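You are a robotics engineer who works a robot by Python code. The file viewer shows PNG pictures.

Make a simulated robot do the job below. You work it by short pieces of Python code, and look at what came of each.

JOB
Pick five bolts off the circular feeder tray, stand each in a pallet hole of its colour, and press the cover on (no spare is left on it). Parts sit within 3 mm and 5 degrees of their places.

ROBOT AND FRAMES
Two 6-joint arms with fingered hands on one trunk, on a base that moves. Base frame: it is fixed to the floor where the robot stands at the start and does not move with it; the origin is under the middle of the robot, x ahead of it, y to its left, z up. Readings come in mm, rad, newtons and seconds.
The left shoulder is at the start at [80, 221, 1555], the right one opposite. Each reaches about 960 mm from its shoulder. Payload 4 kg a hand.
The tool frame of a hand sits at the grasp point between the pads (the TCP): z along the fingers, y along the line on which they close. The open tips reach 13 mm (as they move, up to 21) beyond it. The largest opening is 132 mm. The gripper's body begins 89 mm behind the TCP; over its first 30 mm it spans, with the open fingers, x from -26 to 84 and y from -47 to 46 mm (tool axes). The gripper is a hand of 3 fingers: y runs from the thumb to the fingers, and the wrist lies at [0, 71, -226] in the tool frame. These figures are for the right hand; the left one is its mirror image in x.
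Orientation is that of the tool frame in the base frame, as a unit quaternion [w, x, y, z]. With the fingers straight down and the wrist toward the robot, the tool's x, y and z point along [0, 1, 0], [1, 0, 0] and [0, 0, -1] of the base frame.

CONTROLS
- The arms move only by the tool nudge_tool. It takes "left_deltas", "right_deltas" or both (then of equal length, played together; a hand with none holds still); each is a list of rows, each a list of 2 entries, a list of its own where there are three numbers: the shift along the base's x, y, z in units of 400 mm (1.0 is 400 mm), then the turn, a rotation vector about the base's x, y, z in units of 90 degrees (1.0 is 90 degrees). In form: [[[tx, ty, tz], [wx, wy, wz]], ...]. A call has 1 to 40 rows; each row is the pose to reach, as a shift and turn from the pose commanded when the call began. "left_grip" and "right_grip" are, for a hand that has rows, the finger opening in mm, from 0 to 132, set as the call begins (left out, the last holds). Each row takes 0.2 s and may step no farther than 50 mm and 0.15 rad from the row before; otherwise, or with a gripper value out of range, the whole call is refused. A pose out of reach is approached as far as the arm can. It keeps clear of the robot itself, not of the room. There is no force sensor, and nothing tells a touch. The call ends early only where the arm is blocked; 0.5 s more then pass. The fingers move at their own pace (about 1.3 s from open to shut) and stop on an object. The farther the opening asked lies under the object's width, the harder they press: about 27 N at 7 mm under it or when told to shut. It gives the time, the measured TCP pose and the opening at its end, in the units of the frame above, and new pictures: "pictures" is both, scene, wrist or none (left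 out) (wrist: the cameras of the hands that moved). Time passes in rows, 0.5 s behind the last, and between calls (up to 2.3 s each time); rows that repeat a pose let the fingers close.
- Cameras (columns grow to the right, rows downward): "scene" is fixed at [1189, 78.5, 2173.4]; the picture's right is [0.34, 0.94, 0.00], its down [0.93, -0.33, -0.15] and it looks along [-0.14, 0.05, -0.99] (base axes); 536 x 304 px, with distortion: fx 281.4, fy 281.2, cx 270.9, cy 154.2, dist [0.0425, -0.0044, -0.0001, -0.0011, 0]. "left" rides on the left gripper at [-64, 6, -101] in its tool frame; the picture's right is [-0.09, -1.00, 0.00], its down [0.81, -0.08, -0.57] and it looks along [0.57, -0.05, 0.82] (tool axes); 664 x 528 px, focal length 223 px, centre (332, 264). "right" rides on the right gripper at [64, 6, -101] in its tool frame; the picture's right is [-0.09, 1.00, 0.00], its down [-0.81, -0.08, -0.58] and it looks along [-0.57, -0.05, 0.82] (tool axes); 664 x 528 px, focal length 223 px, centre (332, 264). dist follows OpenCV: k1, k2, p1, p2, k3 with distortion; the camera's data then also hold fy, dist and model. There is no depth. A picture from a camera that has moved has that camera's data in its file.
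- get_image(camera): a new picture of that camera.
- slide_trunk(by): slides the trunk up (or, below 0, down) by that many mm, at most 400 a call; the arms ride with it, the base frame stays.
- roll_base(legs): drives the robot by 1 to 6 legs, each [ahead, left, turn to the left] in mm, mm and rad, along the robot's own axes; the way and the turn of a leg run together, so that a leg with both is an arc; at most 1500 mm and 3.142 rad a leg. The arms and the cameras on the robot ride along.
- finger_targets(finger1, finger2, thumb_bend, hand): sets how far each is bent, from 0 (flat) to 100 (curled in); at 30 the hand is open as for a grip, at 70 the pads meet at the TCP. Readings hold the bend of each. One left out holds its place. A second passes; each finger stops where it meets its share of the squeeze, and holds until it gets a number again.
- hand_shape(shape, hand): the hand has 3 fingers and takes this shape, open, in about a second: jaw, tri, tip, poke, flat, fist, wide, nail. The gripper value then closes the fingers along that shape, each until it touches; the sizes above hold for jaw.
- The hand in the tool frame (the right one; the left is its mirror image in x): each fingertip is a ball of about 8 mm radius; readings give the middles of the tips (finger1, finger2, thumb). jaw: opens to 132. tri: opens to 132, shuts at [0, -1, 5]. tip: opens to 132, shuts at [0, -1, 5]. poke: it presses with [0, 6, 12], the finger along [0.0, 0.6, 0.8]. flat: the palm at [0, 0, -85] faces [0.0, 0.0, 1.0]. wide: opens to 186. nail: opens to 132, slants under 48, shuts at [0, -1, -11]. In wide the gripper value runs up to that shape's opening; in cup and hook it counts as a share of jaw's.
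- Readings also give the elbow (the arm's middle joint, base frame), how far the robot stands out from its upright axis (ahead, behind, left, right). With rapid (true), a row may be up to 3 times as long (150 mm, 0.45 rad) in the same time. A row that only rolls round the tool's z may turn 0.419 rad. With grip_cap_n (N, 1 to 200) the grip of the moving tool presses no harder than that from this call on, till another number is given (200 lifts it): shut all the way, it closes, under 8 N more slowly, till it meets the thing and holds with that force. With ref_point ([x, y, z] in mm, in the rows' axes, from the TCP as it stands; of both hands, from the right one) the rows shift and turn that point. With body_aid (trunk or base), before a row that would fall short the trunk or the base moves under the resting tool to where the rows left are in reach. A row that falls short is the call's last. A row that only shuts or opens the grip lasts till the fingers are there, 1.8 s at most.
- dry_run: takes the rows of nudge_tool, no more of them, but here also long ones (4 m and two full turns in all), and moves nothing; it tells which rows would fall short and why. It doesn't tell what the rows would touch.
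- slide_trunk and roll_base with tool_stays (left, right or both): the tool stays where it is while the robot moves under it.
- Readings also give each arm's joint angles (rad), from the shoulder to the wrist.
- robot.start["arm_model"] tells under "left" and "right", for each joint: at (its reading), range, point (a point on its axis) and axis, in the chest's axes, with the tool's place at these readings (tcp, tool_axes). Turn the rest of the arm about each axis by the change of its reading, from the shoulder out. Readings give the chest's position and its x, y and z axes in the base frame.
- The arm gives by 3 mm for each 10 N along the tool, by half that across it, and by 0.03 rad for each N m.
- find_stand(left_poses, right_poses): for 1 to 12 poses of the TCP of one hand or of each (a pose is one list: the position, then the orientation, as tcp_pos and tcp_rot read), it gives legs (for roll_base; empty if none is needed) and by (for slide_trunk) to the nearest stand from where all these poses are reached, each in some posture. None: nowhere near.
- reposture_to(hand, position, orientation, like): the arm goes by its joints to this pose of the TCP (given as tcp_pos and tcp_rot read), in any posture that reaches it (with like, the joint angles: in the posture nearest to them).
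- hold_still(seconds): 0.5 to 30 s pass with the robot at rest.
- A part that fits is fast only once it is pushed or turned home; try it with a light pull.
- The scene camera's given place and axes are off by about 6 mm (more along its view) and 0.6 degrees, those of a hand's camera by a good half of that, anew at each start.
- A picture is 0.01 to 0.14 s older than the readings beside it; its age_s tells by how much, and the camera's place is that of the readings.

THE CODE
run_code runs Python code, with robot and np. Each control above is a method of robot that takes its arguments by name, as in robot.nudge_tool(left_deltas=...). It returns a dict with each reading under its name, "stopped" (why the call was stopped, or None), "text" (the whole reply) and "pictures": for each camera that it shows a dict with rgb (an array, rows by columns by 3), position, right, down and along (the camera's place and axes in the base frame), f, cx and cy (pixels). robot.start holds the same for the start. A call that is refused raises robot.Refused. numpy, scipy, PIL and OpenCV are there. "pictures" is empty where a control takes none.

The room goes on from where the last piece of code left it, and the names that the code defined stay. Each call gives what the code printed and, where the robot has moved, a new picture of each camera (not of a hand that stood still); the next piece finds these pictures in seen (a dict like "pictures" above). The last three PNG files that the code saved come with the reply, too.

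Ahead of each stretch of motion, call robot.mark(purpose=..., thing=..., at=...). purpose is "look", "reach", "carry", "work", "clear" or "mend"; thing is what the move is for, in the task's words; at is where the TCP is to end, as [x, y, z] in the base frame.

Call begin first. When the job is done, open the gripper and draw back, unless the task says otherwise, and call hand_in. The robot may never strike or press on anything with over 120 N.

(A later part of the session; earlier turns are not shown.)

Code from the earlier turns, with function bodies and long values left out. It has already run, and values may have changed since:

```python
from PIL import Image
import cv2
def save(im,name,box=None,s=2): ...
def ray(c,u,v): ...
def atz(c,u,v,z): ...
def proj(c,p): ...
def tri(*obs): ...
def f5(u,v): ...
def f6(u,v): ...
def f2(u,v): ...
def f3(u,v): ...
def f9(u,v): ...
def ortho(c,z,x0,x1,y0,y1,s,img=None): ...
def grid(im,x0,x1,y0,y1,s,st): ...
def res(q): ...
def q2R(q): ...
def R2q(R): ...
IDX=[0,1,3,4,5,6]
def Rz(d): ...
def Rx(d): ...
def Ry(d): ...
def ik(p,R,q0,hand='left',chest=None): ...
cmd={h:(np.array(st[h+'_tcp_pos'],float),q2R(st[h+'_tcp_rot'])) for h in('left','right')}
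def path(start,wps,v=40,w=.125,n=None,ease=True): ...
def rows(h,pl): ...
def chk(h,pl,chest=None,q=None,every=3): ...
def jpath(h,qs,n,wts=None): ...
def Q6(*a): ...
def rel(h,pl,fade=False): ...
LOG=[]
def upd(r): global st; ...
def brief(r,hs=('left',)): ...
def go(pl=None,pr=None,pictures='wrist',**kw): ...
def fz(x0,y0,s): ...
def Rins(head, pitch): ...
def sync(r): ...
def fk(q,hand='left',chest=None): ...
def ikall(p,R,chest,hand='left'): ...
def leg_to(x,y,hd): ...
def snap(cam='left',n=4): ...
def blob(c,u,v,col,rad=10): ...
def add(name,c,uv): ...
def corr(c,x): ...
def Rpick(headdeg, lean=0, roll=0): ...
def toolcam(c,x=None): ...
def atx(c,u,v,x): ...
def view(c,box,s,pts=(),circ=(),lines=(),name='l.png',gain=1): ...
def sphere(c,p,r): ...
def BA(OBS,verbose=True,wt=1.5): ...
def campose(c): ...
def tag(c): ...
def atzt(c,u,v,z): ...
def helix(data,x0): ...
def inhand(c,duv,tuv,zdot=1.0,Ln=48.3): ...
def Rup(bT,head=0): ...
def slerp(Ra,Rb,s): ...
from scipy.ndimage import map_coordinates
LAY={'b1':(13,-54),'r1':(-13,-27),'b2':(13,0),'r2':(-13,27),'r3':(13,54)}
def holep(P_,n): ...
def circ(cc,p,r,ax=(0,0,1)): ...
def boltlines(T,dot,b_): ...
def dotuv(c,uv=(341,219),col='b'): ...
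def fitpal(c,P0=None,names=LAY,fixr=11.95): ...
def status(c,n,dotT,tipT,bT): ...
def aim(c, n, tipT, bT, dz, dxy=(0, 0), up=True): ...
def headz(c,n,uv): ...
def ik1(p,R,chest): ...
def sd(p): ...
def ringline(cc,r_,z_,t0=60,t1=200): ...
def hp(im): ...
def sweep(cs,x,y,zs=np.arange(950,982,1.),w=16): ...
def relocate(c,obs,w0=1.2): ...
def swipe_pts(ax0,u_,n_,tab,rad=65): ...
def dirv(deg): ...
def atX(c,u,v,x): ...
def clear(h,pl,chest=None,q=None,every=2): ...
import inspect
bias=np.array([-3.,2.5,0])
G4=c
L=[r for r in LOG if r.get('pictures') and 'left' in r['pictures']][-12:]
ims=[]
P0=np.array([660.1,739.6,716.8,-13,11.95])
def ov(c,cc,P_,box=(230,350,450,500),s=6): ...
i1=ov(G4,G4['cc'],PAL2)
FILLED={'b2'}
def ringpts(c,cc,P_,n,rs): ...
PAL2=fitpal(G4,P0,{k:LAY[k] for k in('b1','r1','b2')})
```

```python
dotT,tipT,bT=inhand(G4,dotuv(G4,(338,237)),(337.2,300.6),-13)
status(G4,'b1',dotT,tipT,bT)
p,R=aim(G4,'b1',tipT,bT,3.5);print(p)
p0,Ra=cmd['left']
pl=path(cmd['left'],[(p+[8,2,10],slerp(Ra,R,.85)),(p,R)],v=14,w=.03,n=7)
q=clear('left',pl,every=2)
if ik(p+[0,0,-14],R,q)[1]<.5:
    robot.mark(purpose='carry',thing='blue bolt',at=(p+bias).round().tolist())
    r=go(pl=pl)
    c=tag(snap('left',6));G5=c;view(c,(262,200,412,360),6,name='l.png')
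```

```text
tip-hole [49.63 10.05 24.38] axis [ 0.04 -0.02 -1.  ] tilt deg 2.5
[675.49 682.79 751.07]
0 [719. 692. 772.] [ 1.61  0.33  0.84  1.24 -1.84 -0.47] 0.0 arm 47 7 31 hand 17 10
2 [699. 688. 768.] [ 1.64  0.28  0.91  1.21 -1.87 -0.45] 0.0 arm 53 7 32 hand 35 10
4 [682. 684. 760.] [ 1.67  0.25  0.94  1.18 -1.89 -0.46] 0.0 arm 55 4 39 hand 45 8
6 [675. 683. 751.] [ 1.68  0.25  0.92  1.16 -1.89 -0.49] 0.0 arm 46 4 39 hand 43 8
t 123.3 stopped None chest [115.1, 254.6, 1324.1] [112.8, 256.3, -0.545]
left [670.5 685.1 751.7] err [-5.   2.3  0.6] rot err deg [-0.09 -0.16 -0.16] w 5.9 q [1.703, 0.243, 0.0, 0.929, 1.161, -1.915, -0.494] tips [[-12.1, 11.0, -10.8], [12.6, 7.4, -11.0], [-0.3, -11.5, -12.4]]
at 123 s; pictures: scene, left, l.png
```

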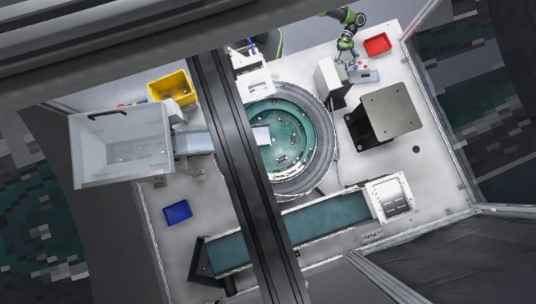

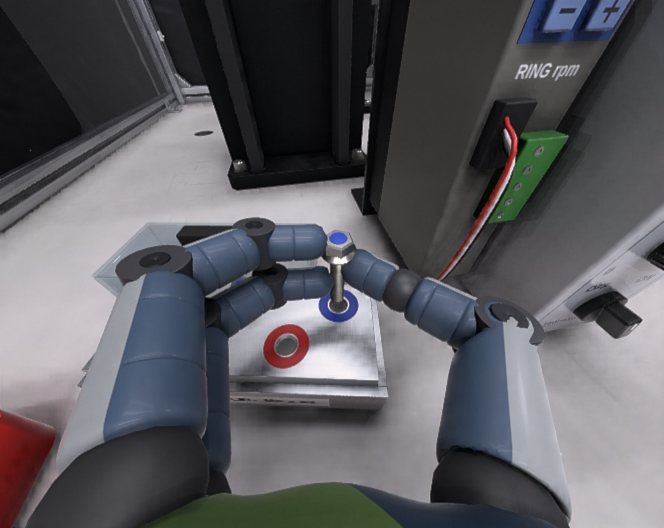

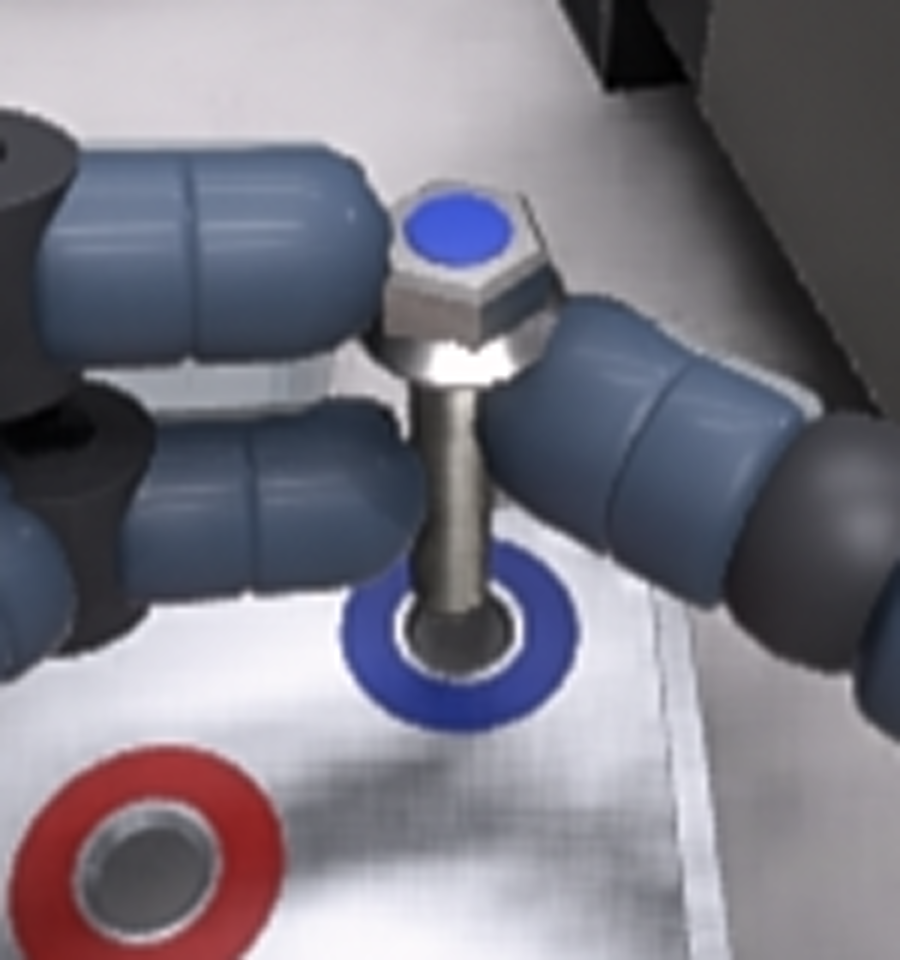

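```python
P_=fitpal(G5,PAL2,{k:LAY[k] for k in('b1','r1')})
dotT,tipT,bT=inhand(G5,dotuv(G5,(338,237)),(337.1,300.2),-13);print(dotT,tipT,bT)
status(G5,'b1',dotT,tipT,bT)
h=holep(P_,'b1')
a_=view(G5,(312,270,362,330),14,name=None,gain=1.5)
b_=view(G5,(312,270,362,330),14,name=None,gain=1.5,lines=boltlines(toolcam(G5),dotT,bT)+[circ(G5['cc'],h,11.95),circ(G5['cc'],h,5.2)])
Image.fromarray(np.hstack([a_,b_])).save('l.png')
```

```text
pallet [661.8  738.23 718.29 -12.78  11.96  -1.97  -0.38] n {'b1': 53, 'r1': 68} rms 0.06
[-15.01  -1.12 -13.  ] [32.06 -6.13 -3.41] [ 0.97 -0.1   0.2 ]
tip-hole [0.58 0.46 3.15] axis [ 0.02  0.01 -1.  ] tilt deg 1.0
at 123 s; pictures: l.png
```

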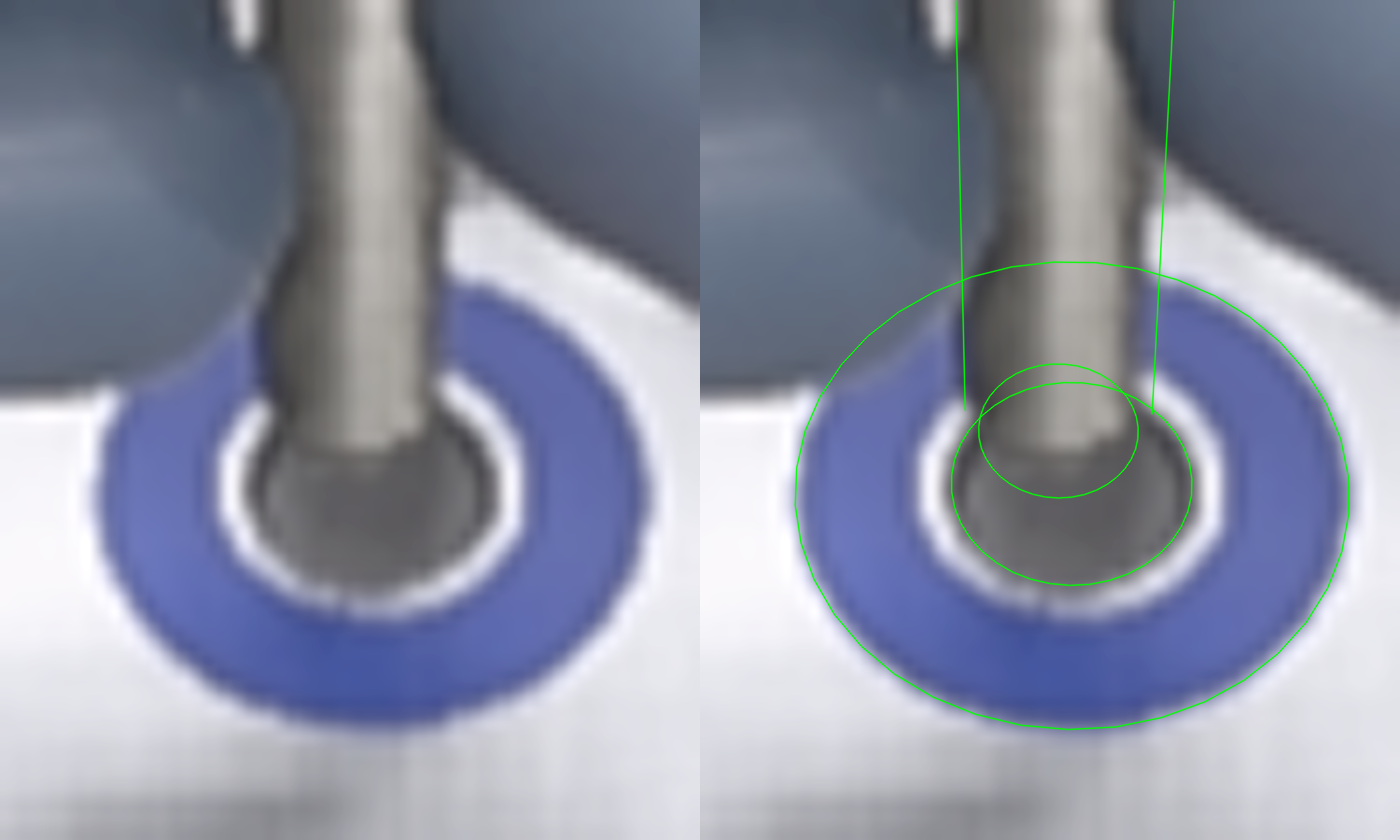

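```python
dotT,tipT,bT=inhand(G5,dotuv(G5,(338,237)),(336.7,299.3),-13)
d,_=status(G5,'b1',dotT,tipT,bT)
p,R=aim(G5,'b1',tipT,bT,2.0,up=False)
pl=[(p,R),(p+[0,0,-2],R),(p+[0,0,-5],R),(p+[0,0,-8.5],R),(p+[0,0,-11],R)]
robot.mark(purpose='carry',thing='blue bolt',at=(pl[-1][0]+bias).round().tolist())
r=go(pl=pl)
c=tag(snap('left',6));G6=c;view(c,(262,200,412,360),6,name='l.png')
```

```text
tip-hole [1.25 0.56 3.16] axis [ 0.03  0.01 -1.  ] tilt deg 1.8
t 125.0 stopped None chest [115.1, 254.6, 1324.1] [112.8, 256.3, -0.545]
left [670.7 684.  738.9] err [-3.5  1.8 -0. ] rot err deg [-0.09 -0.16 -0.16] w 5.3 q [1.705, 0.267, 0.0, 0.852, 1.141, -1.895, -0.545] tips [[-12.1, 11.0, -10.8], [12.6, 5.9, -11.3], [-0.3, -11.5, -12.4]]
at 125 s; pictures: scene, left, l.png
```

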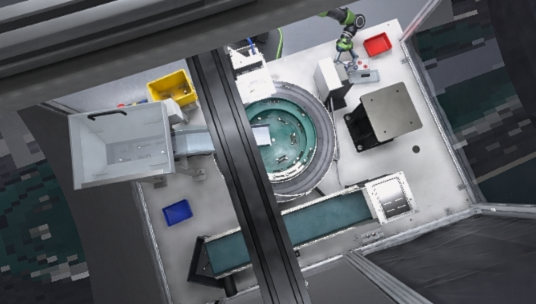

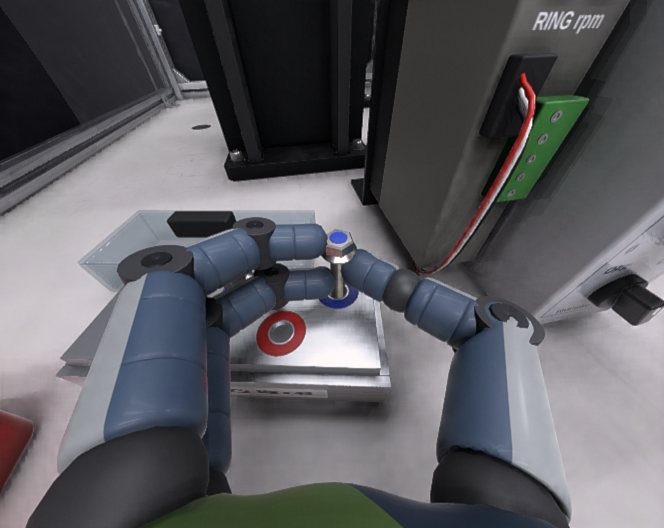

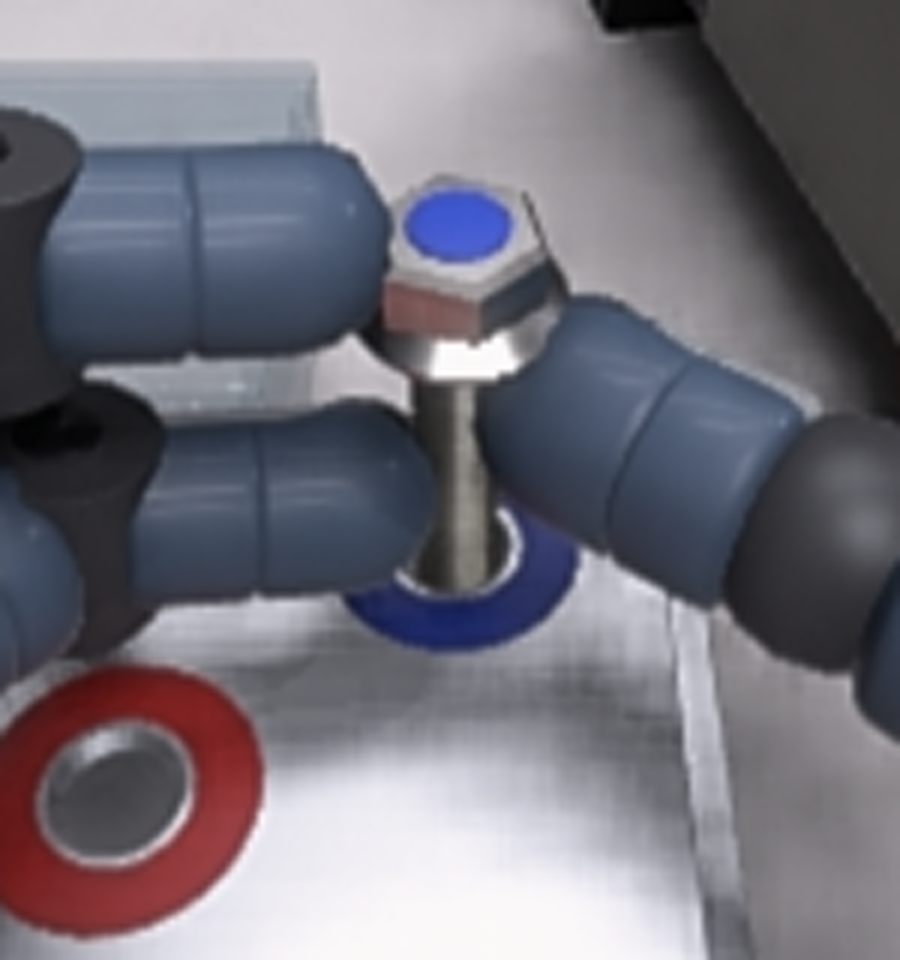

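```python
p,R=cmd['left'];back=-R[:,2].copy();back[2]=0;back/=np.linalg.norm(back);side=R[:,1].copy();side[2]=0
pl=[(p,R),(p-1.5*side,R),(p-2.5*side+2*back,R),(p-3*side+9*back+[0,0,1],R),(p-3*side+20*back+[0,0,6],R),(p-2*side+28*back+[0,0,18],R),(p+30*back+[0,0,28],R)]
q=clear('left',pl,every=3)
robot.mark(purpose='clear',thing='blue bolt',at=(pl[-1][0]+bias).round().tolist())
r=go(pl=pl,left_grip=24)
c=tag(snap('left',6));G7=c;view(c,(182,180,452,420),4,name='l.png')
```

```text
0 [674. 682. 739.] [ 1.69  0.27  0.84  1.15 -1.87 -0.54] 0.0 arm 34 4 39 hand 38 8
3 [665. 681. 740.] [ 1.71  0.25  0.88  1.14 -1.89 -0.53] 0.0 arm 35 4 39 hand 43 4
6 [645. 688. 767.] [ 1.76  0.2   1.04  1.15 -1.98 -0.45] 0.0 arm 62 4 39 hand 70 4
t 128.4 stopped None chest [114.9, 254.5, 1324.1] [112.8, 256.3, -0.545]
left [641.4 690.6 768.1] err [-3.3  2.9  1.2] rot err deg [-0.25 -0.14 -0.15] w 24.2 q [1.773, 0.194, 0.0, 1.047, 1.15, -2.002, -0.452] tips [[-12.3, 20.1, -9.6], [12.6, 19.9, -11.1], [-0.3, -21.0, -12.1]]
at 128 s; pictures: scene, left, l.png
```

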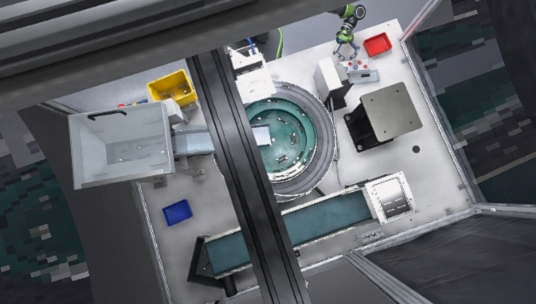

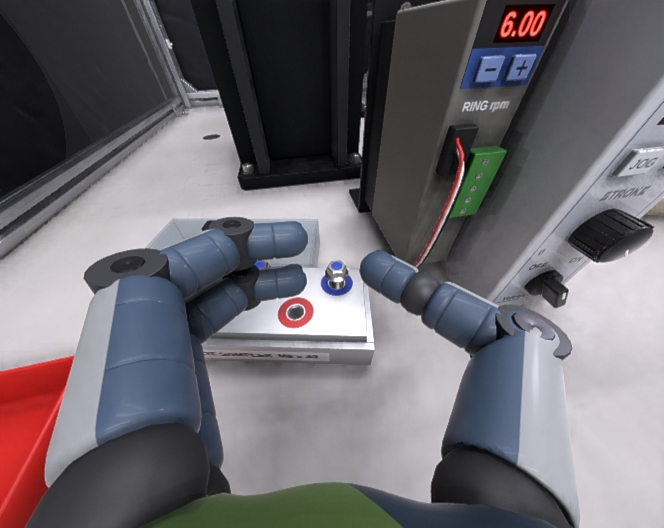

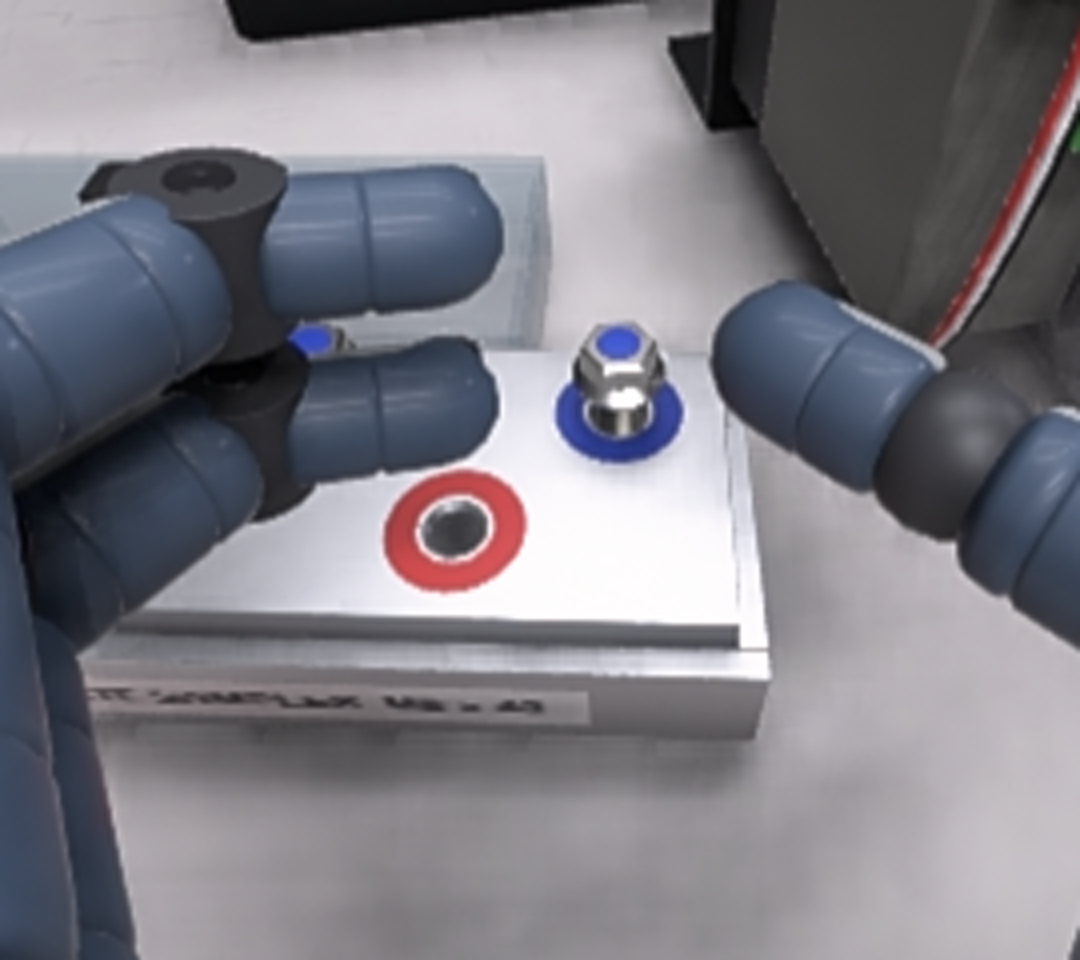

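```python
PAL3=fitpal(G7,PAL2,{'r1':LAY['r1'],'b1':LAY['b1']});FILLED.add('b1')
print(headz(G7,'b1',(336,265)))
L=[r for r in LOG if r.get('pictures') and 'left' in r['pictures']]
for i,r in enumerate(L): print(i,r['time_s'],np.round(r['left_tcp_pos']),r['left_grip_width'],np.round(r['pictures']['left']['along'],2))
S=snap('scene',12);SC=S
view(S,(235,85,345,205),9,name='s.png')
```

```text
pallet [661.19 739.09 716.93 -12.93  11.94   1.31  -1.35] n {'r1': 66, 'b1': 52} rms 0.1
[-0.  -0.1 18.7]
0 6.1 [ 648.  487. 1173.] 131.6 [-0.2  -0.54 -0.82]
1 20.1 [ 787.  336. 1029.] 34.9 [-0.38 -0.43 -0.82]
2 21.7 [788. 334. 998.] 30.2 [-0.38 -0.44 -0.82]
3 23.0 [ 789.  333. 1000.] 1.6 [-0.37 -0.44 -0.82]
4 25.3 [792. 333. 994.] 27.8 [-0.41 -0.39 -0.82]
5 27.2 [793. 333. 994.] 7.0 [-0.42 -0.39 -0.82]
6 29.0 [ 793.  336. 1037.] 5.5 [-0.42 -0.39 -0.82]
7 31.9 [ 797.  339. 1003.] 3.9 [-0.42 -0.39 -0.82]
8 33.2 [ 797.  339. 1003.] 24.2 [-0.42 -0.39 -0.82]
9 39.3 [ 802.  335. 1013.] 27.4 [-0.38 -0.43 -0.82]
10 45.7 [804. 333. 994.] 26.7 [-0.37 -0.44 -0.82]
11 46.9 [804. 333. 995.] 6.3 [-0.38 -0.43 -0.82]
12 48.0 [ 804.  332. 1005.] 5.6 [-0.38 -0.43 -0.82]
13 54.0 [ 708.  741. 1051.] 4.7 [ 0.74 -0.05 -0.67]
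14 59.7 [704. 741. 750.] 4.7 [ 0.69 -0.05 -0.72]
15 61.0 [706. 741. 738.] 4.6 [ 0.69 -0.05 -0.72]
16 62.3 [706. 740. 738.] 29.3 [ 0.69 -0.05 -0.72]
17 67.6 [ 890.  229. 1014.] 29.6 [-0.42 -0.39 -0.82]
18 70.6 [888. 235. 989.] 8.6 [-0.57 -0.15 -0.81]
19 73.6 [905. 207. 994.] 9.7 [-0.57 -0.15 -0.81]
20 75.1 [920. 200. 993.] 25.7 [-0.31 -0.49 -0.81]
21 76.5 [923. 200. 975.] 25.9 [-0.3  -0.5  -0.81]
22 77.7 [922. 200. 976.] 5.3 [-0.3  -0.5  -0.81]
23 79.1 [ 919.  209. 1009.] 5.9 [-0.31 -0.5  -0.81]
24 81.7 [923. 204. 984.] 27.0 [-0.3  -0.5  -0.81]
25 82.7 [926. 206. 976.] 27.0 [-0.26 -0.47 -0.84]
26 83.9 [926. 205. 976.] 9.6 [-0.26 -0.47 -0.84]
27 85.2 [925. 206. 988.] 0.0 [-0.26 -0.47 -0.84]
28 86.8 [926. 205. 977.] 24.4 [-0.26 -0.47 -0.84]
29 88.8 [926. 205. 976.] 5.8 [-0.26 -0.47 -0.84]
30 90.0 [924. 206. 989.] 5.8 [-0.26 -0.47 -0.84]
31 96.4 [702. 688. 771.] 0.0 [ 0.71 -0.12 -0.7 ]
32 100.7 [786. 718. 814.] 28.7 [ 0.28 -0.57 -0.77]
33 104.9 [879. 709. 694.] 13.4 [ 0.22 -0.56 -0.79]
34 109.0 [830. 709. 698.] 13.9 [ 0.23 -0.56 -0.79]
35 111.4 [837. 714. 679.] 27.2 [ 0.15 -0.55 -0.82]
36 113.7 [836. 714. 678.] 6.8 [ 0.15 -0.55 -0.82]
37 115.8 [836. 713. 733.] 6.3 [ 0.15 -0.55 -0.82]
38 121.3 [720. 696. 773.] 5.7 [ 0.71 -0.13 -0.69]
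39 123.3 [670. 685. 752.] 5.9 [ 0.69 -0.12 -0.72]
40 125.0 [671. 684. 739.] 5.3 [ 0.69 -0.11 -0.72]
41 128.4 [641. 691. 768.] 24.2 [ 0.69 -0.11 -0.72]
at 128 s; pictures: s.png
```

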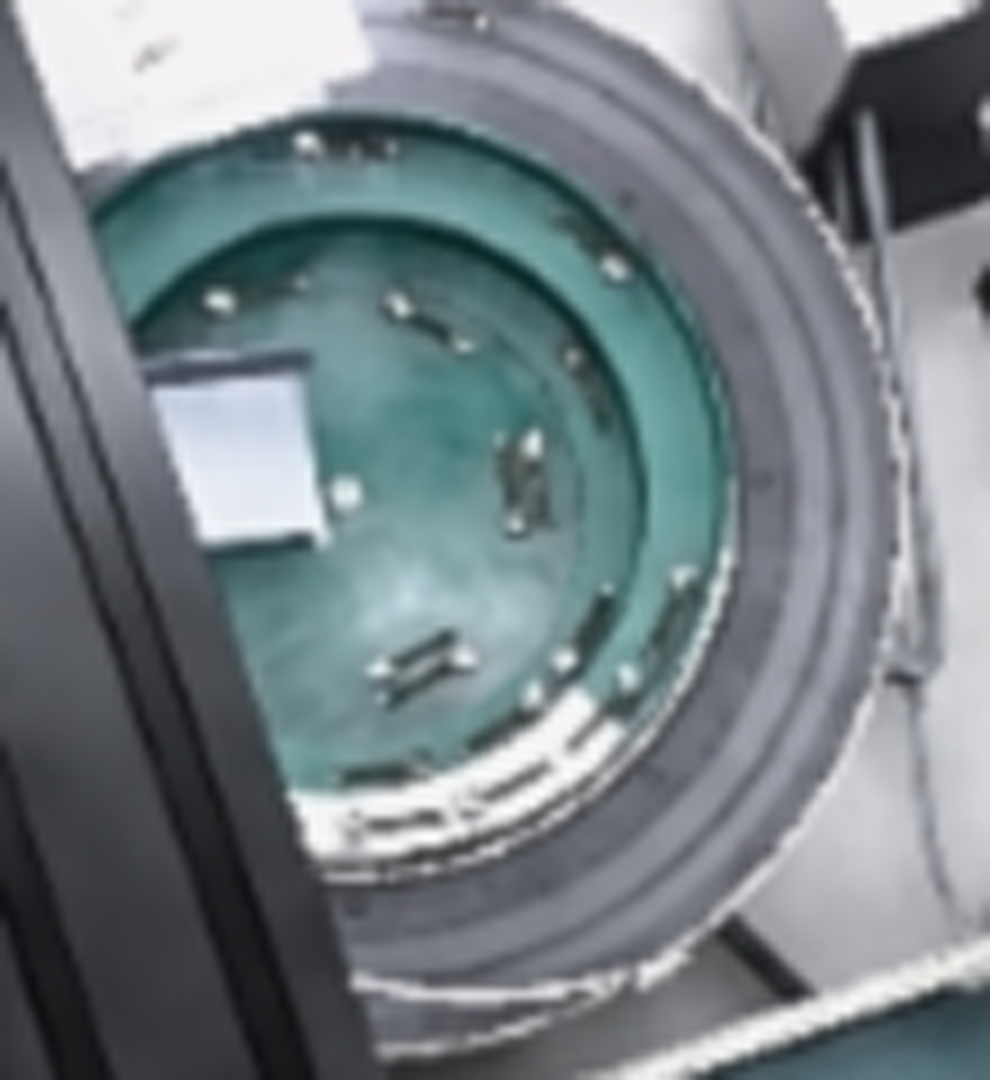

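```python
def big(i,box=(0,0,664,528),s=2.2,gain=1.4): 
    return view(L[i]['pictures']['left'],box,s,name=None,gain=gain)
Image.fromarray(big(17)).save('a.png');Image.fromarray(big(23)).save('b.png');Image.fromarray(big(0)).save('c.png')
```

```text
at 128 s; pictures: a.png, b.png, c.png
```

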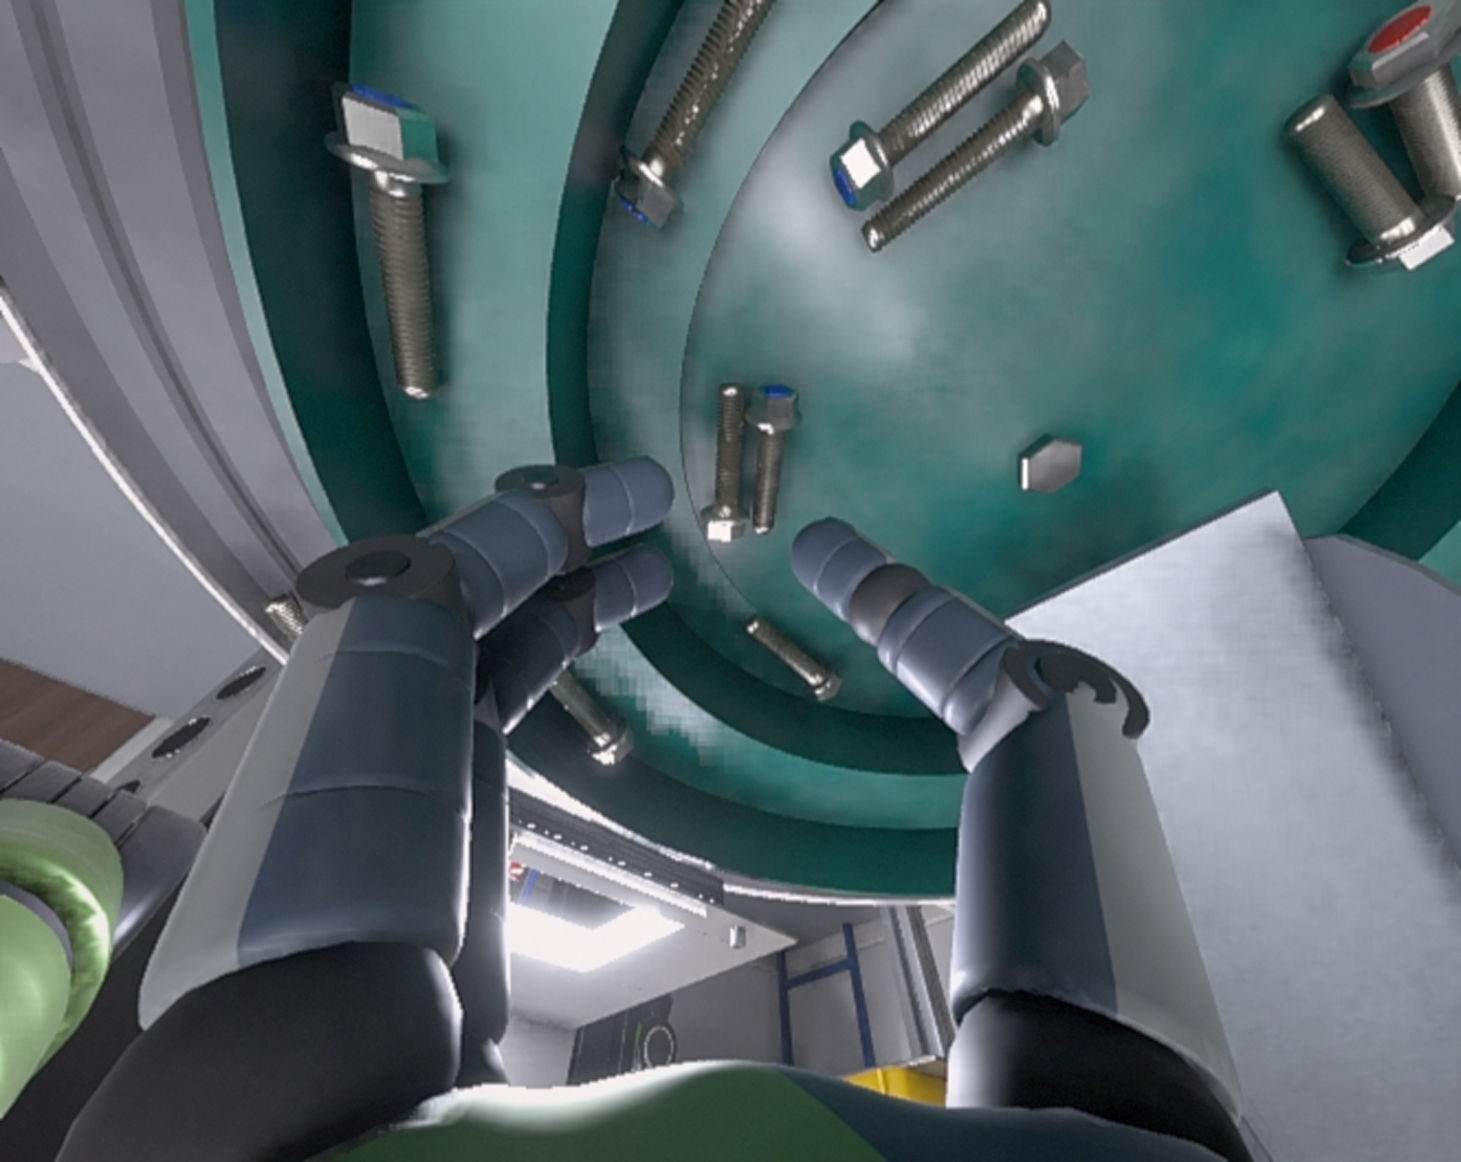

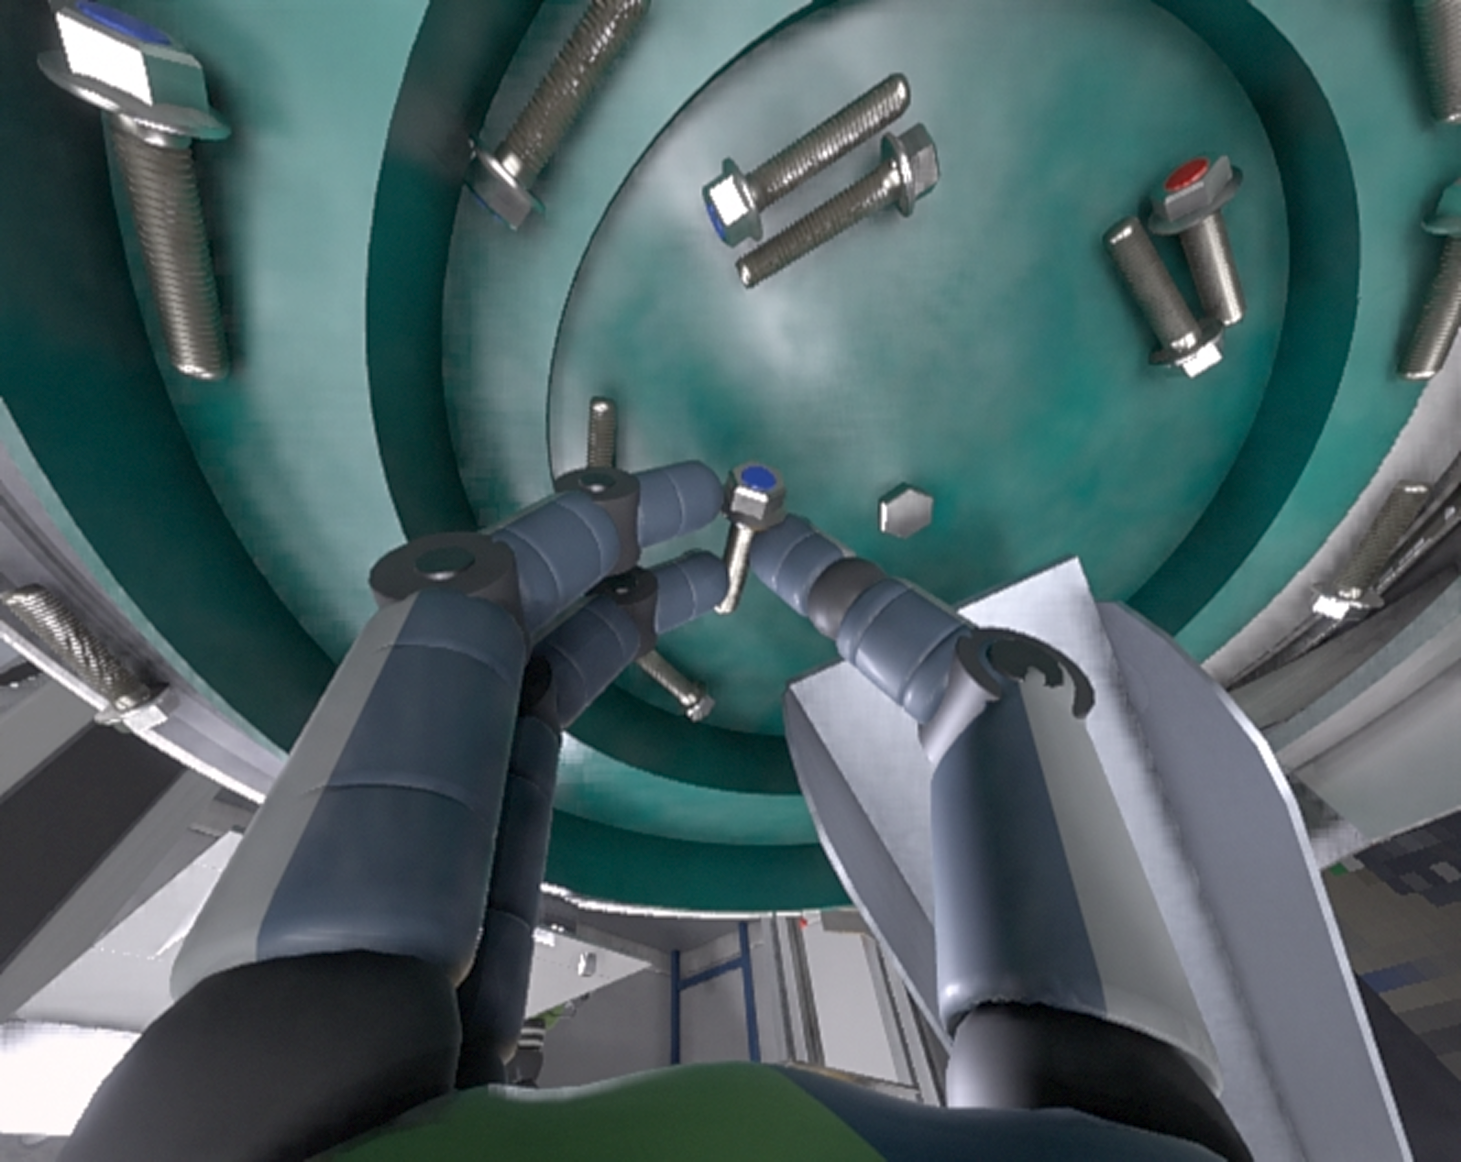

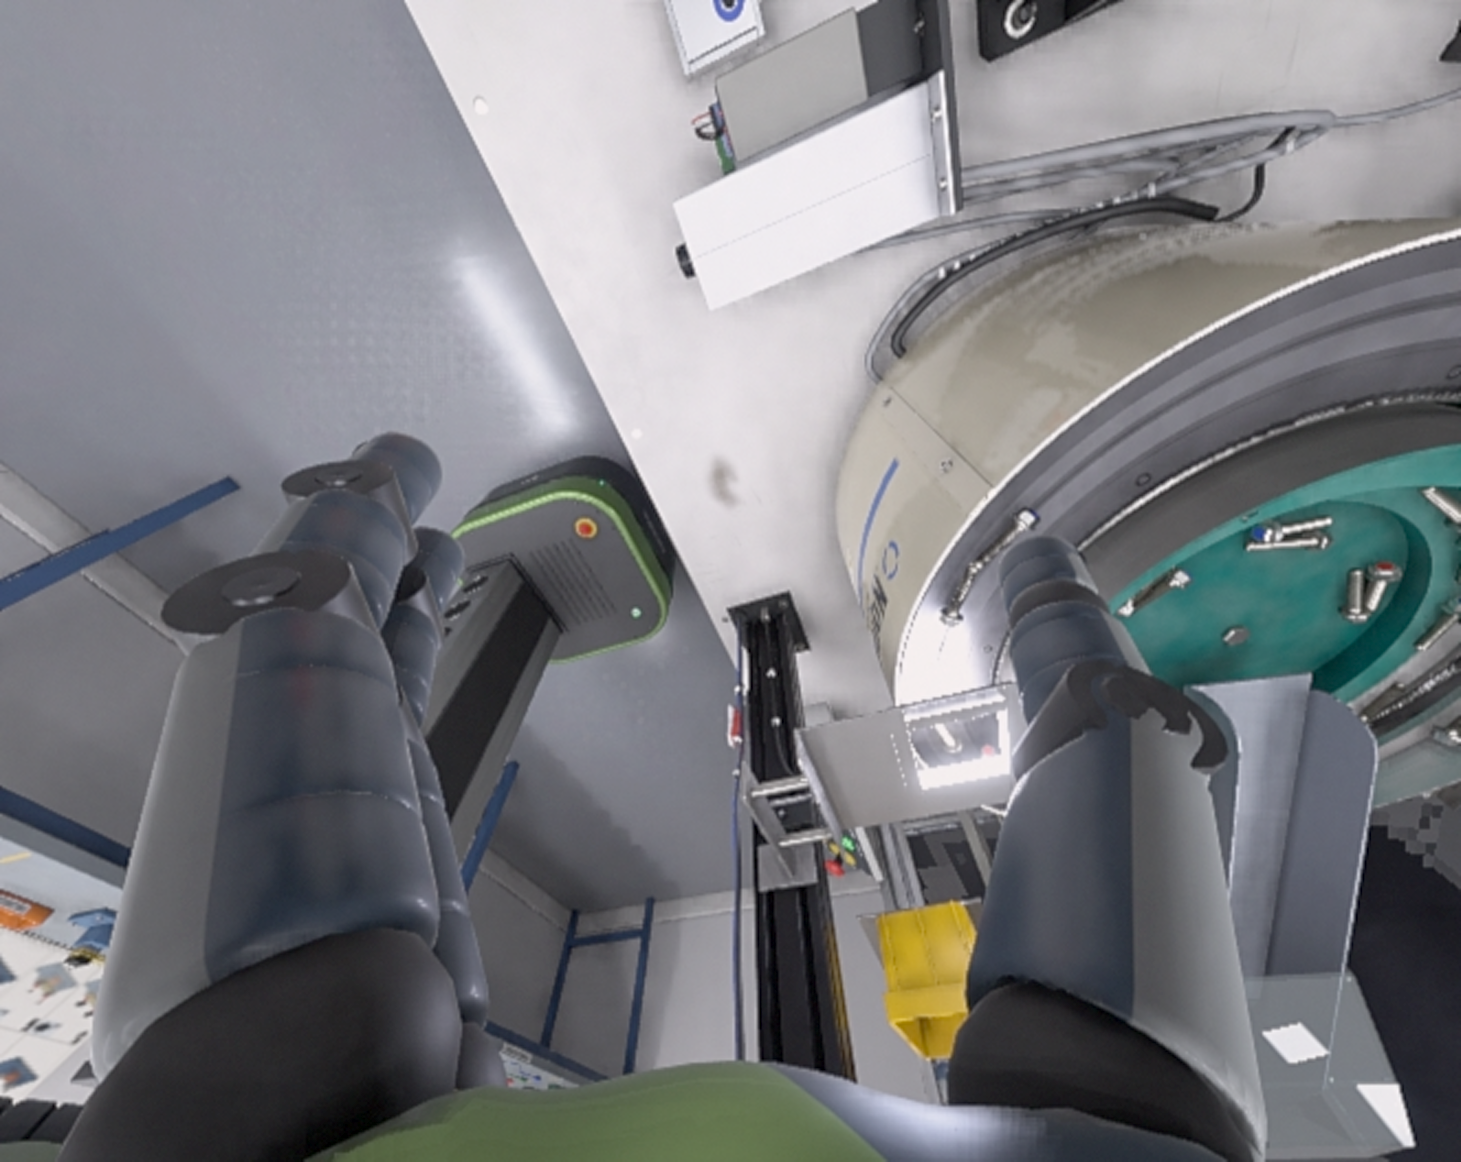

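```python
T=toolcam(G7)
print('f1 k1 top',atx(T,231.5,224.5,-21),'k2 top',atx(T,126,264,-22.5),'f2 k1 top',atx(T,239,273,3))
print('th k1',atx(T,420,293,0),'th k2 top',atx(T,535,327,-12))
T4=toolcam(G4)
print('closed f1 k1',atx(T4,254,225,-21),'k2',atx(T4,155,259,-22.5),'th k1',atx(T4,401,288,0),'k2',atx(T4,510,316,-12))
def handm(w,sx=1):
    # chains of (point, radius) in the tool frame, nail shape
    t=(w-5.7)/(24.2-5.7);lerp=lambda a,b:np.array(a)*(1-t)+np.array(b)*t
    F=[(lerp([9.5,-11],[20.2,-10.3]),8),(lerp([29,-18],[39.5,-17.5]),9),(lerp([52.5,-38],[60.5,-40.5]),10.5),(np.array([33,-92]),12)]
    Tt=[(lerp([-11.8,-12.3],[-21,-12]),8.5),(lerp([-32,-22.5],[-41,-24]),9.5),(lerp([-59,-48.5],[-65,-52]),11.5),(np.array([-33,-95]),14)]
    return [[(np.r_[x*sx,p],r) for p,r in F] for x in(-12,12)]+[[(np.r_[0,p],r) for p,r in Tt]]
def spheres(w,sx=1,n=6):
    P=[];Rr=[];nm=[]
    for ci,ch in enumerate(handm(w,sx)):
        for k in range(3):
            for s in np.linspace(0,1,n,endpoint=False):
                P.append(ch[k][0]*(1-s)+ch[k+1][0]*s);Rr.append(ch[k][1]*(1-s)+ch[k+1][1]*s);nm.append(('f1','f2','th')[ci]+'%.1f'%(k+s))
    return np.array(P),np.array(Rr),nm
def sil(T,p,r):
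    d=p-T['position'];return circ(T,p,r,d/np.linalg.norm(d))
P,Rr,_=spheres(24.2,n=2)
view(G7,(40,190,600,500),2.8,lines=[sil(T,p,r) for p,r in zip(P,Rr)],gain=1.3)
```

```text
f1 k1 top [-21.    40.83 -21.01] k2 top [-22.5   56.81 -51.59] f2 k1 top [  3.    41.51 -20.53]
th k1 [  0.   -38.03 -28.3 ] th k2 top [-12.   -62.27 -54.12]
closed f1 k1 [-21.    32.68 -19.75] k2 [-22.5   51.41 -48.44] th k1 [  0.   -30.28 -25.94] k2 [-12.   -56.82 -50.14]
at 128 s; pictures: l.png
```

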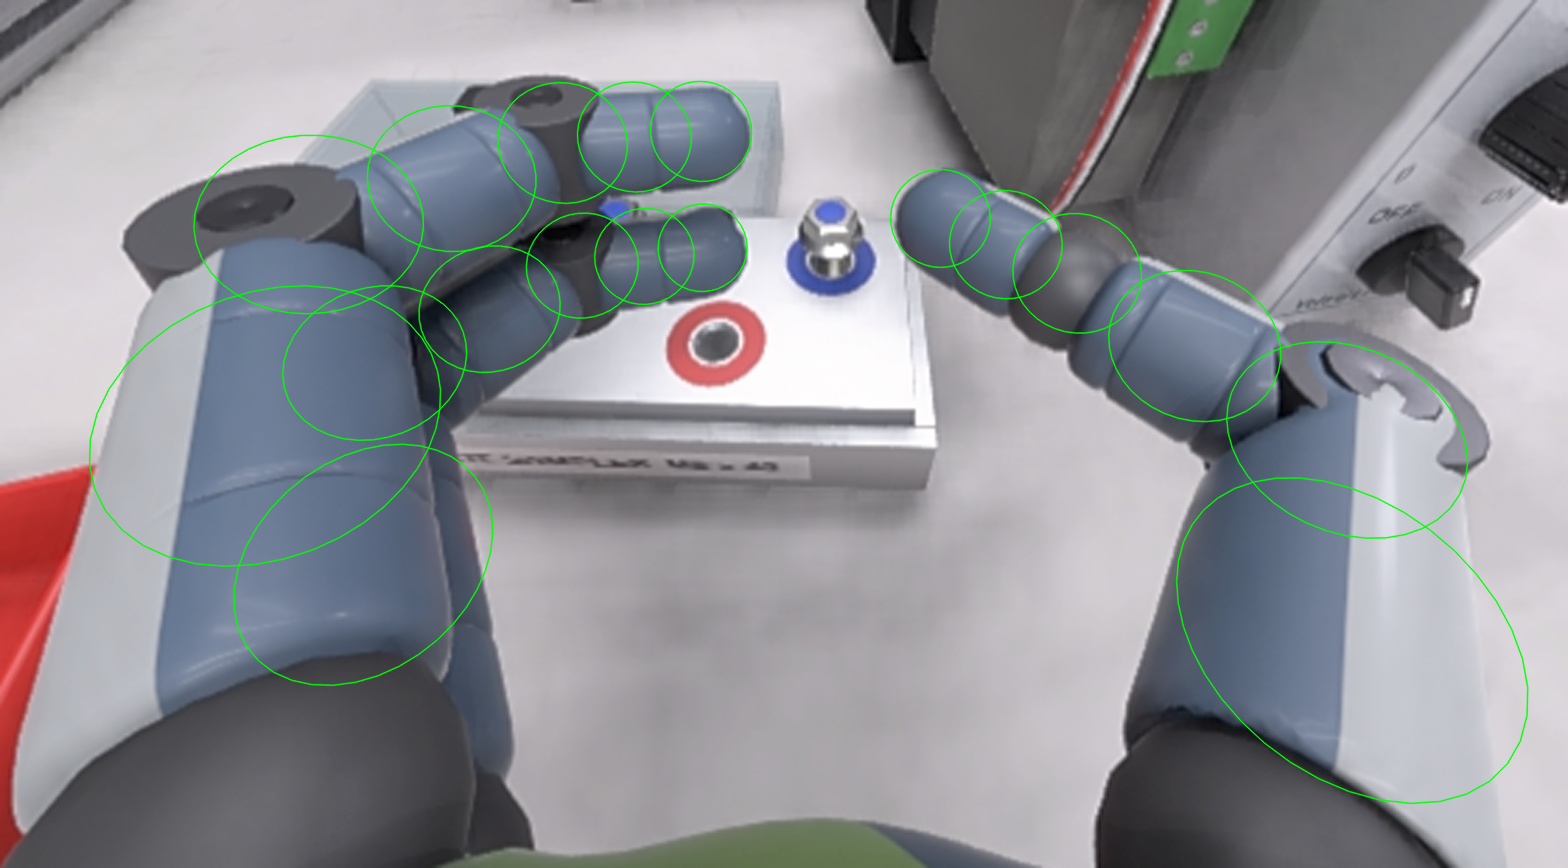

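```python
def handm(w,sx=1):
    t=(w-5.7)/(24.2-5.7);lerp=lambda a,b:np.array(a)*(1-t)+np.array(b)*t
    F=[(lerp([9.5,-11],[20.2,-10.3]),8),(lerp([32.7,-19.7],[41,-20.8]),9),(lerp([51.4,-48.4],[56.8,-51.5]),11),(np.array([31,-90]),13)]
    Tt=[(lerp([-11.8,-12.3],[-21,-12]),8.5),(lerp([-30.3,-26],[-38,-28.3]),9.5),(lerp([-56.8,-50.1],[-62.3,-54.1]),11.5),(np.array([-33,-92]),14)]
    return [[(np.r_[x*sx,p],r) for p,r in F] for x in(-12,12)]+[[(np.r_[0,p],r) for p,r in Tt]]
TC=toolcam(G7)
def vis(p,R,X,w=24):
    x=R.T@(np.array(X,float)-p);o=TC['position'];d=x-o;D=np.linalg.norm(d);d/=D
    P,Rr,_=spheres(w);t=(P-o)@d;m=np.linalg.norm(P-o-t[:,None]*d,axis=1)-Rr
    return proj(TC,x)[0].round(),round(D),round(float(m.min()),1),-(R@d)
heads={'P1a':((872,215,968),-140),'B':((742,274,993),-117),'S1':((851,142,967),-90),'P2b':((1006,241,969),-11)}
ch=[114.9,254.5,1324.1,np.degrees(-.545)]
for pos in [(760,300,1130),(780,270,1130),(790,250,1150),(770,240,1170)]:
  for hd_ in (-11,-25):
    for pit in (25,40):
        R=Rins(hd_,pit);p=np.array(pos,float);q,e=ik(p,R,Q6(.5,.8,1,1,-1.6,0))
        s=''
        for n,(X,f) in heads.items():
            uv,D,m,d=vis(p,R,X);nn=np.r_[dirv(f)[:2]*.995,.096]
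            if n in('P1a','B'): s+=' %s %s D%d occ%.0f graz%.0f el%.0f |'%(n,uv,D,m,np.degrees(np.arcsin(d@nn)),np.degrees(np.arcsin(d[2])))
        print(pos,hd_,pit,q[IDX].round(2),round(e),s)
```

```text
(760, 300, 1130) -11 25 [ 0.57  0.08  2.5   0.89 -1.56  1.42] 0  P1a [369. 242.] D329 occ4 graz16 el52 | B [348. 335.] D243 occ24 graz1 el75 |
(760, 300, 1130) -11 40 [ 0.54  0.28  2.45  0.88 -1.85  1.71] 0  P1a [374. 204.] D325 occ21 graz13 el57 | B [348. 302.] D252 occ13 graz-1 el80 |
(760, 300, 1130) -25 25 [ 0.7   0.16  2.4   1.19 -1.72  1.29] 0  P1a [346. 234.] D331 occ13 graz14 el52 | B [350. 328.] D245 occ21 graz-3 el73 |
(760, 300, 1130) -25 40 [ 0.65  0.34  2.35  1.16 -1.95  1.59] 0  P1a [351. 195.] D326 occ24 graz12 el57 | B [350. 295.] D253 occ10 graz-3 el79 |
(780, 270, 1130) -11 25 [ 0.46  0.13  2.44  0.8  -1.51  1.44] 0  P1a [351. 256.] D311 occ4 graz18 el57 | B [321. 360.] D237 occ21 graz5 el83 |
(780, 270, 1130) -11 40 [ 0.45  0.32  2.38  0.8  -1.8   1.71] 0  P1a [355. 219.] D309 occ17 graz15 el62 | B [323. 324.] D248 occ20 graz3 el88 |
(780, 270, 1130) -25 25 [ 0.6   0.19  2.35  1.11 -1.66  1.3 ] 0  P1a [333. 251.] D311 occ12 graz15 el57 | B [331. 359.] D237 occ23 graz1 el82 |
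(780, 270, 1130) -25 40 [ 0.56  0.37  2.29  1.08 -1.9   1.58] 0  P1a [336. 214.] D309 occ15 graz13 el62 | B [332. 323.] D249 occ23 graz1 el86 |
(790, 250, 1150) -11 25 [ 0.4   0.2   2.42  0.74 -1.53  1.5 ] 0  P1a [336. 270.] D319 occ10 graz19 el61 | B [302. 376.] D255 occ16 graz8 el87 |
(790, 250, 1150) -11 40 [ 0.4   0.39  2.35  0.76 -1.81  1.76] 0  P1a [340. 233.] D319 occ14 graz16 el67 | B [306. 335.] D269 occ20 graz6 el86 |
(790, 250, 1150) -25 25 [ 0.54  0.26  2.34  1.07 -1.66  1.36] 0  P1a [321. 268.] D319 occ9 graz16 el61 | B [315. 379.] D255 occ19 graz5 el87 |
(790, 250, 1150) -25 40 [ 0.5   0.43  2.27  1.04 -1.9   1.63] 0  P1a [325. 230.] D319 occ8 graz14 el67 | B [318. 338.] D269 occ22 graz4 el86 |
(770, 240, 1170) -11 25 [ 0.36  0.23  2.49  0.71 -1.59  1.58] 0  P1a [327. 265.] D344 occ12 graz21 el61 | B [292. 359.] D277 occ15 graz12 el82 |
(770, 240, 1170) -11 40 [ 0.36  0.43  2.41  0.74 -1.87  1.83] 0  P1a [330. 227.] D344 occ10 graz19 el66 | B [297. 319.] D289 occ12 graz10 el86 |
(770, 240, 1170) -25 25 [ 0.51  0.27  2.41  1.05 -1.69  1.45] 0  P1a [310. 265.] D344 occ4 graz19 el61 | B [300. 365.] D276 occ16 graz8 el84 |
(770, 240, 1170) -25 40 [ 0.47  0.46  2.33  1.05 -1.93  1.72] 0  P1a [313. 226.] D343 occ3 graz17 el66 | B [304. 324.] D289 occ16 graz8 el87 |
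at 128 s; pictures: none, as the robot has not moved
```

```python
pts=[proj(SC,[x,y,z])[0] for x,y in((720,170),) for z in(1040,1150,1250,1350,1450)]
ls=[proj(SC,[[610,100,1040],[785,100,1040],[785,246,1040],[610,246,1040],[610,100,1040]]),proj(SC,[[562,46,1000],[562,46,1400]])]
view(SC,(200,0,320,120),9,pts=pts,lines=ls,name='s.png')
Image.fromarray(big(0,(300,250,560,528),4)).save('a.png')
Image.fromarray(big(13,s=2)).save('b.png')
```

```text
at 128 s; pictures: s.png, a.png, b.png
```

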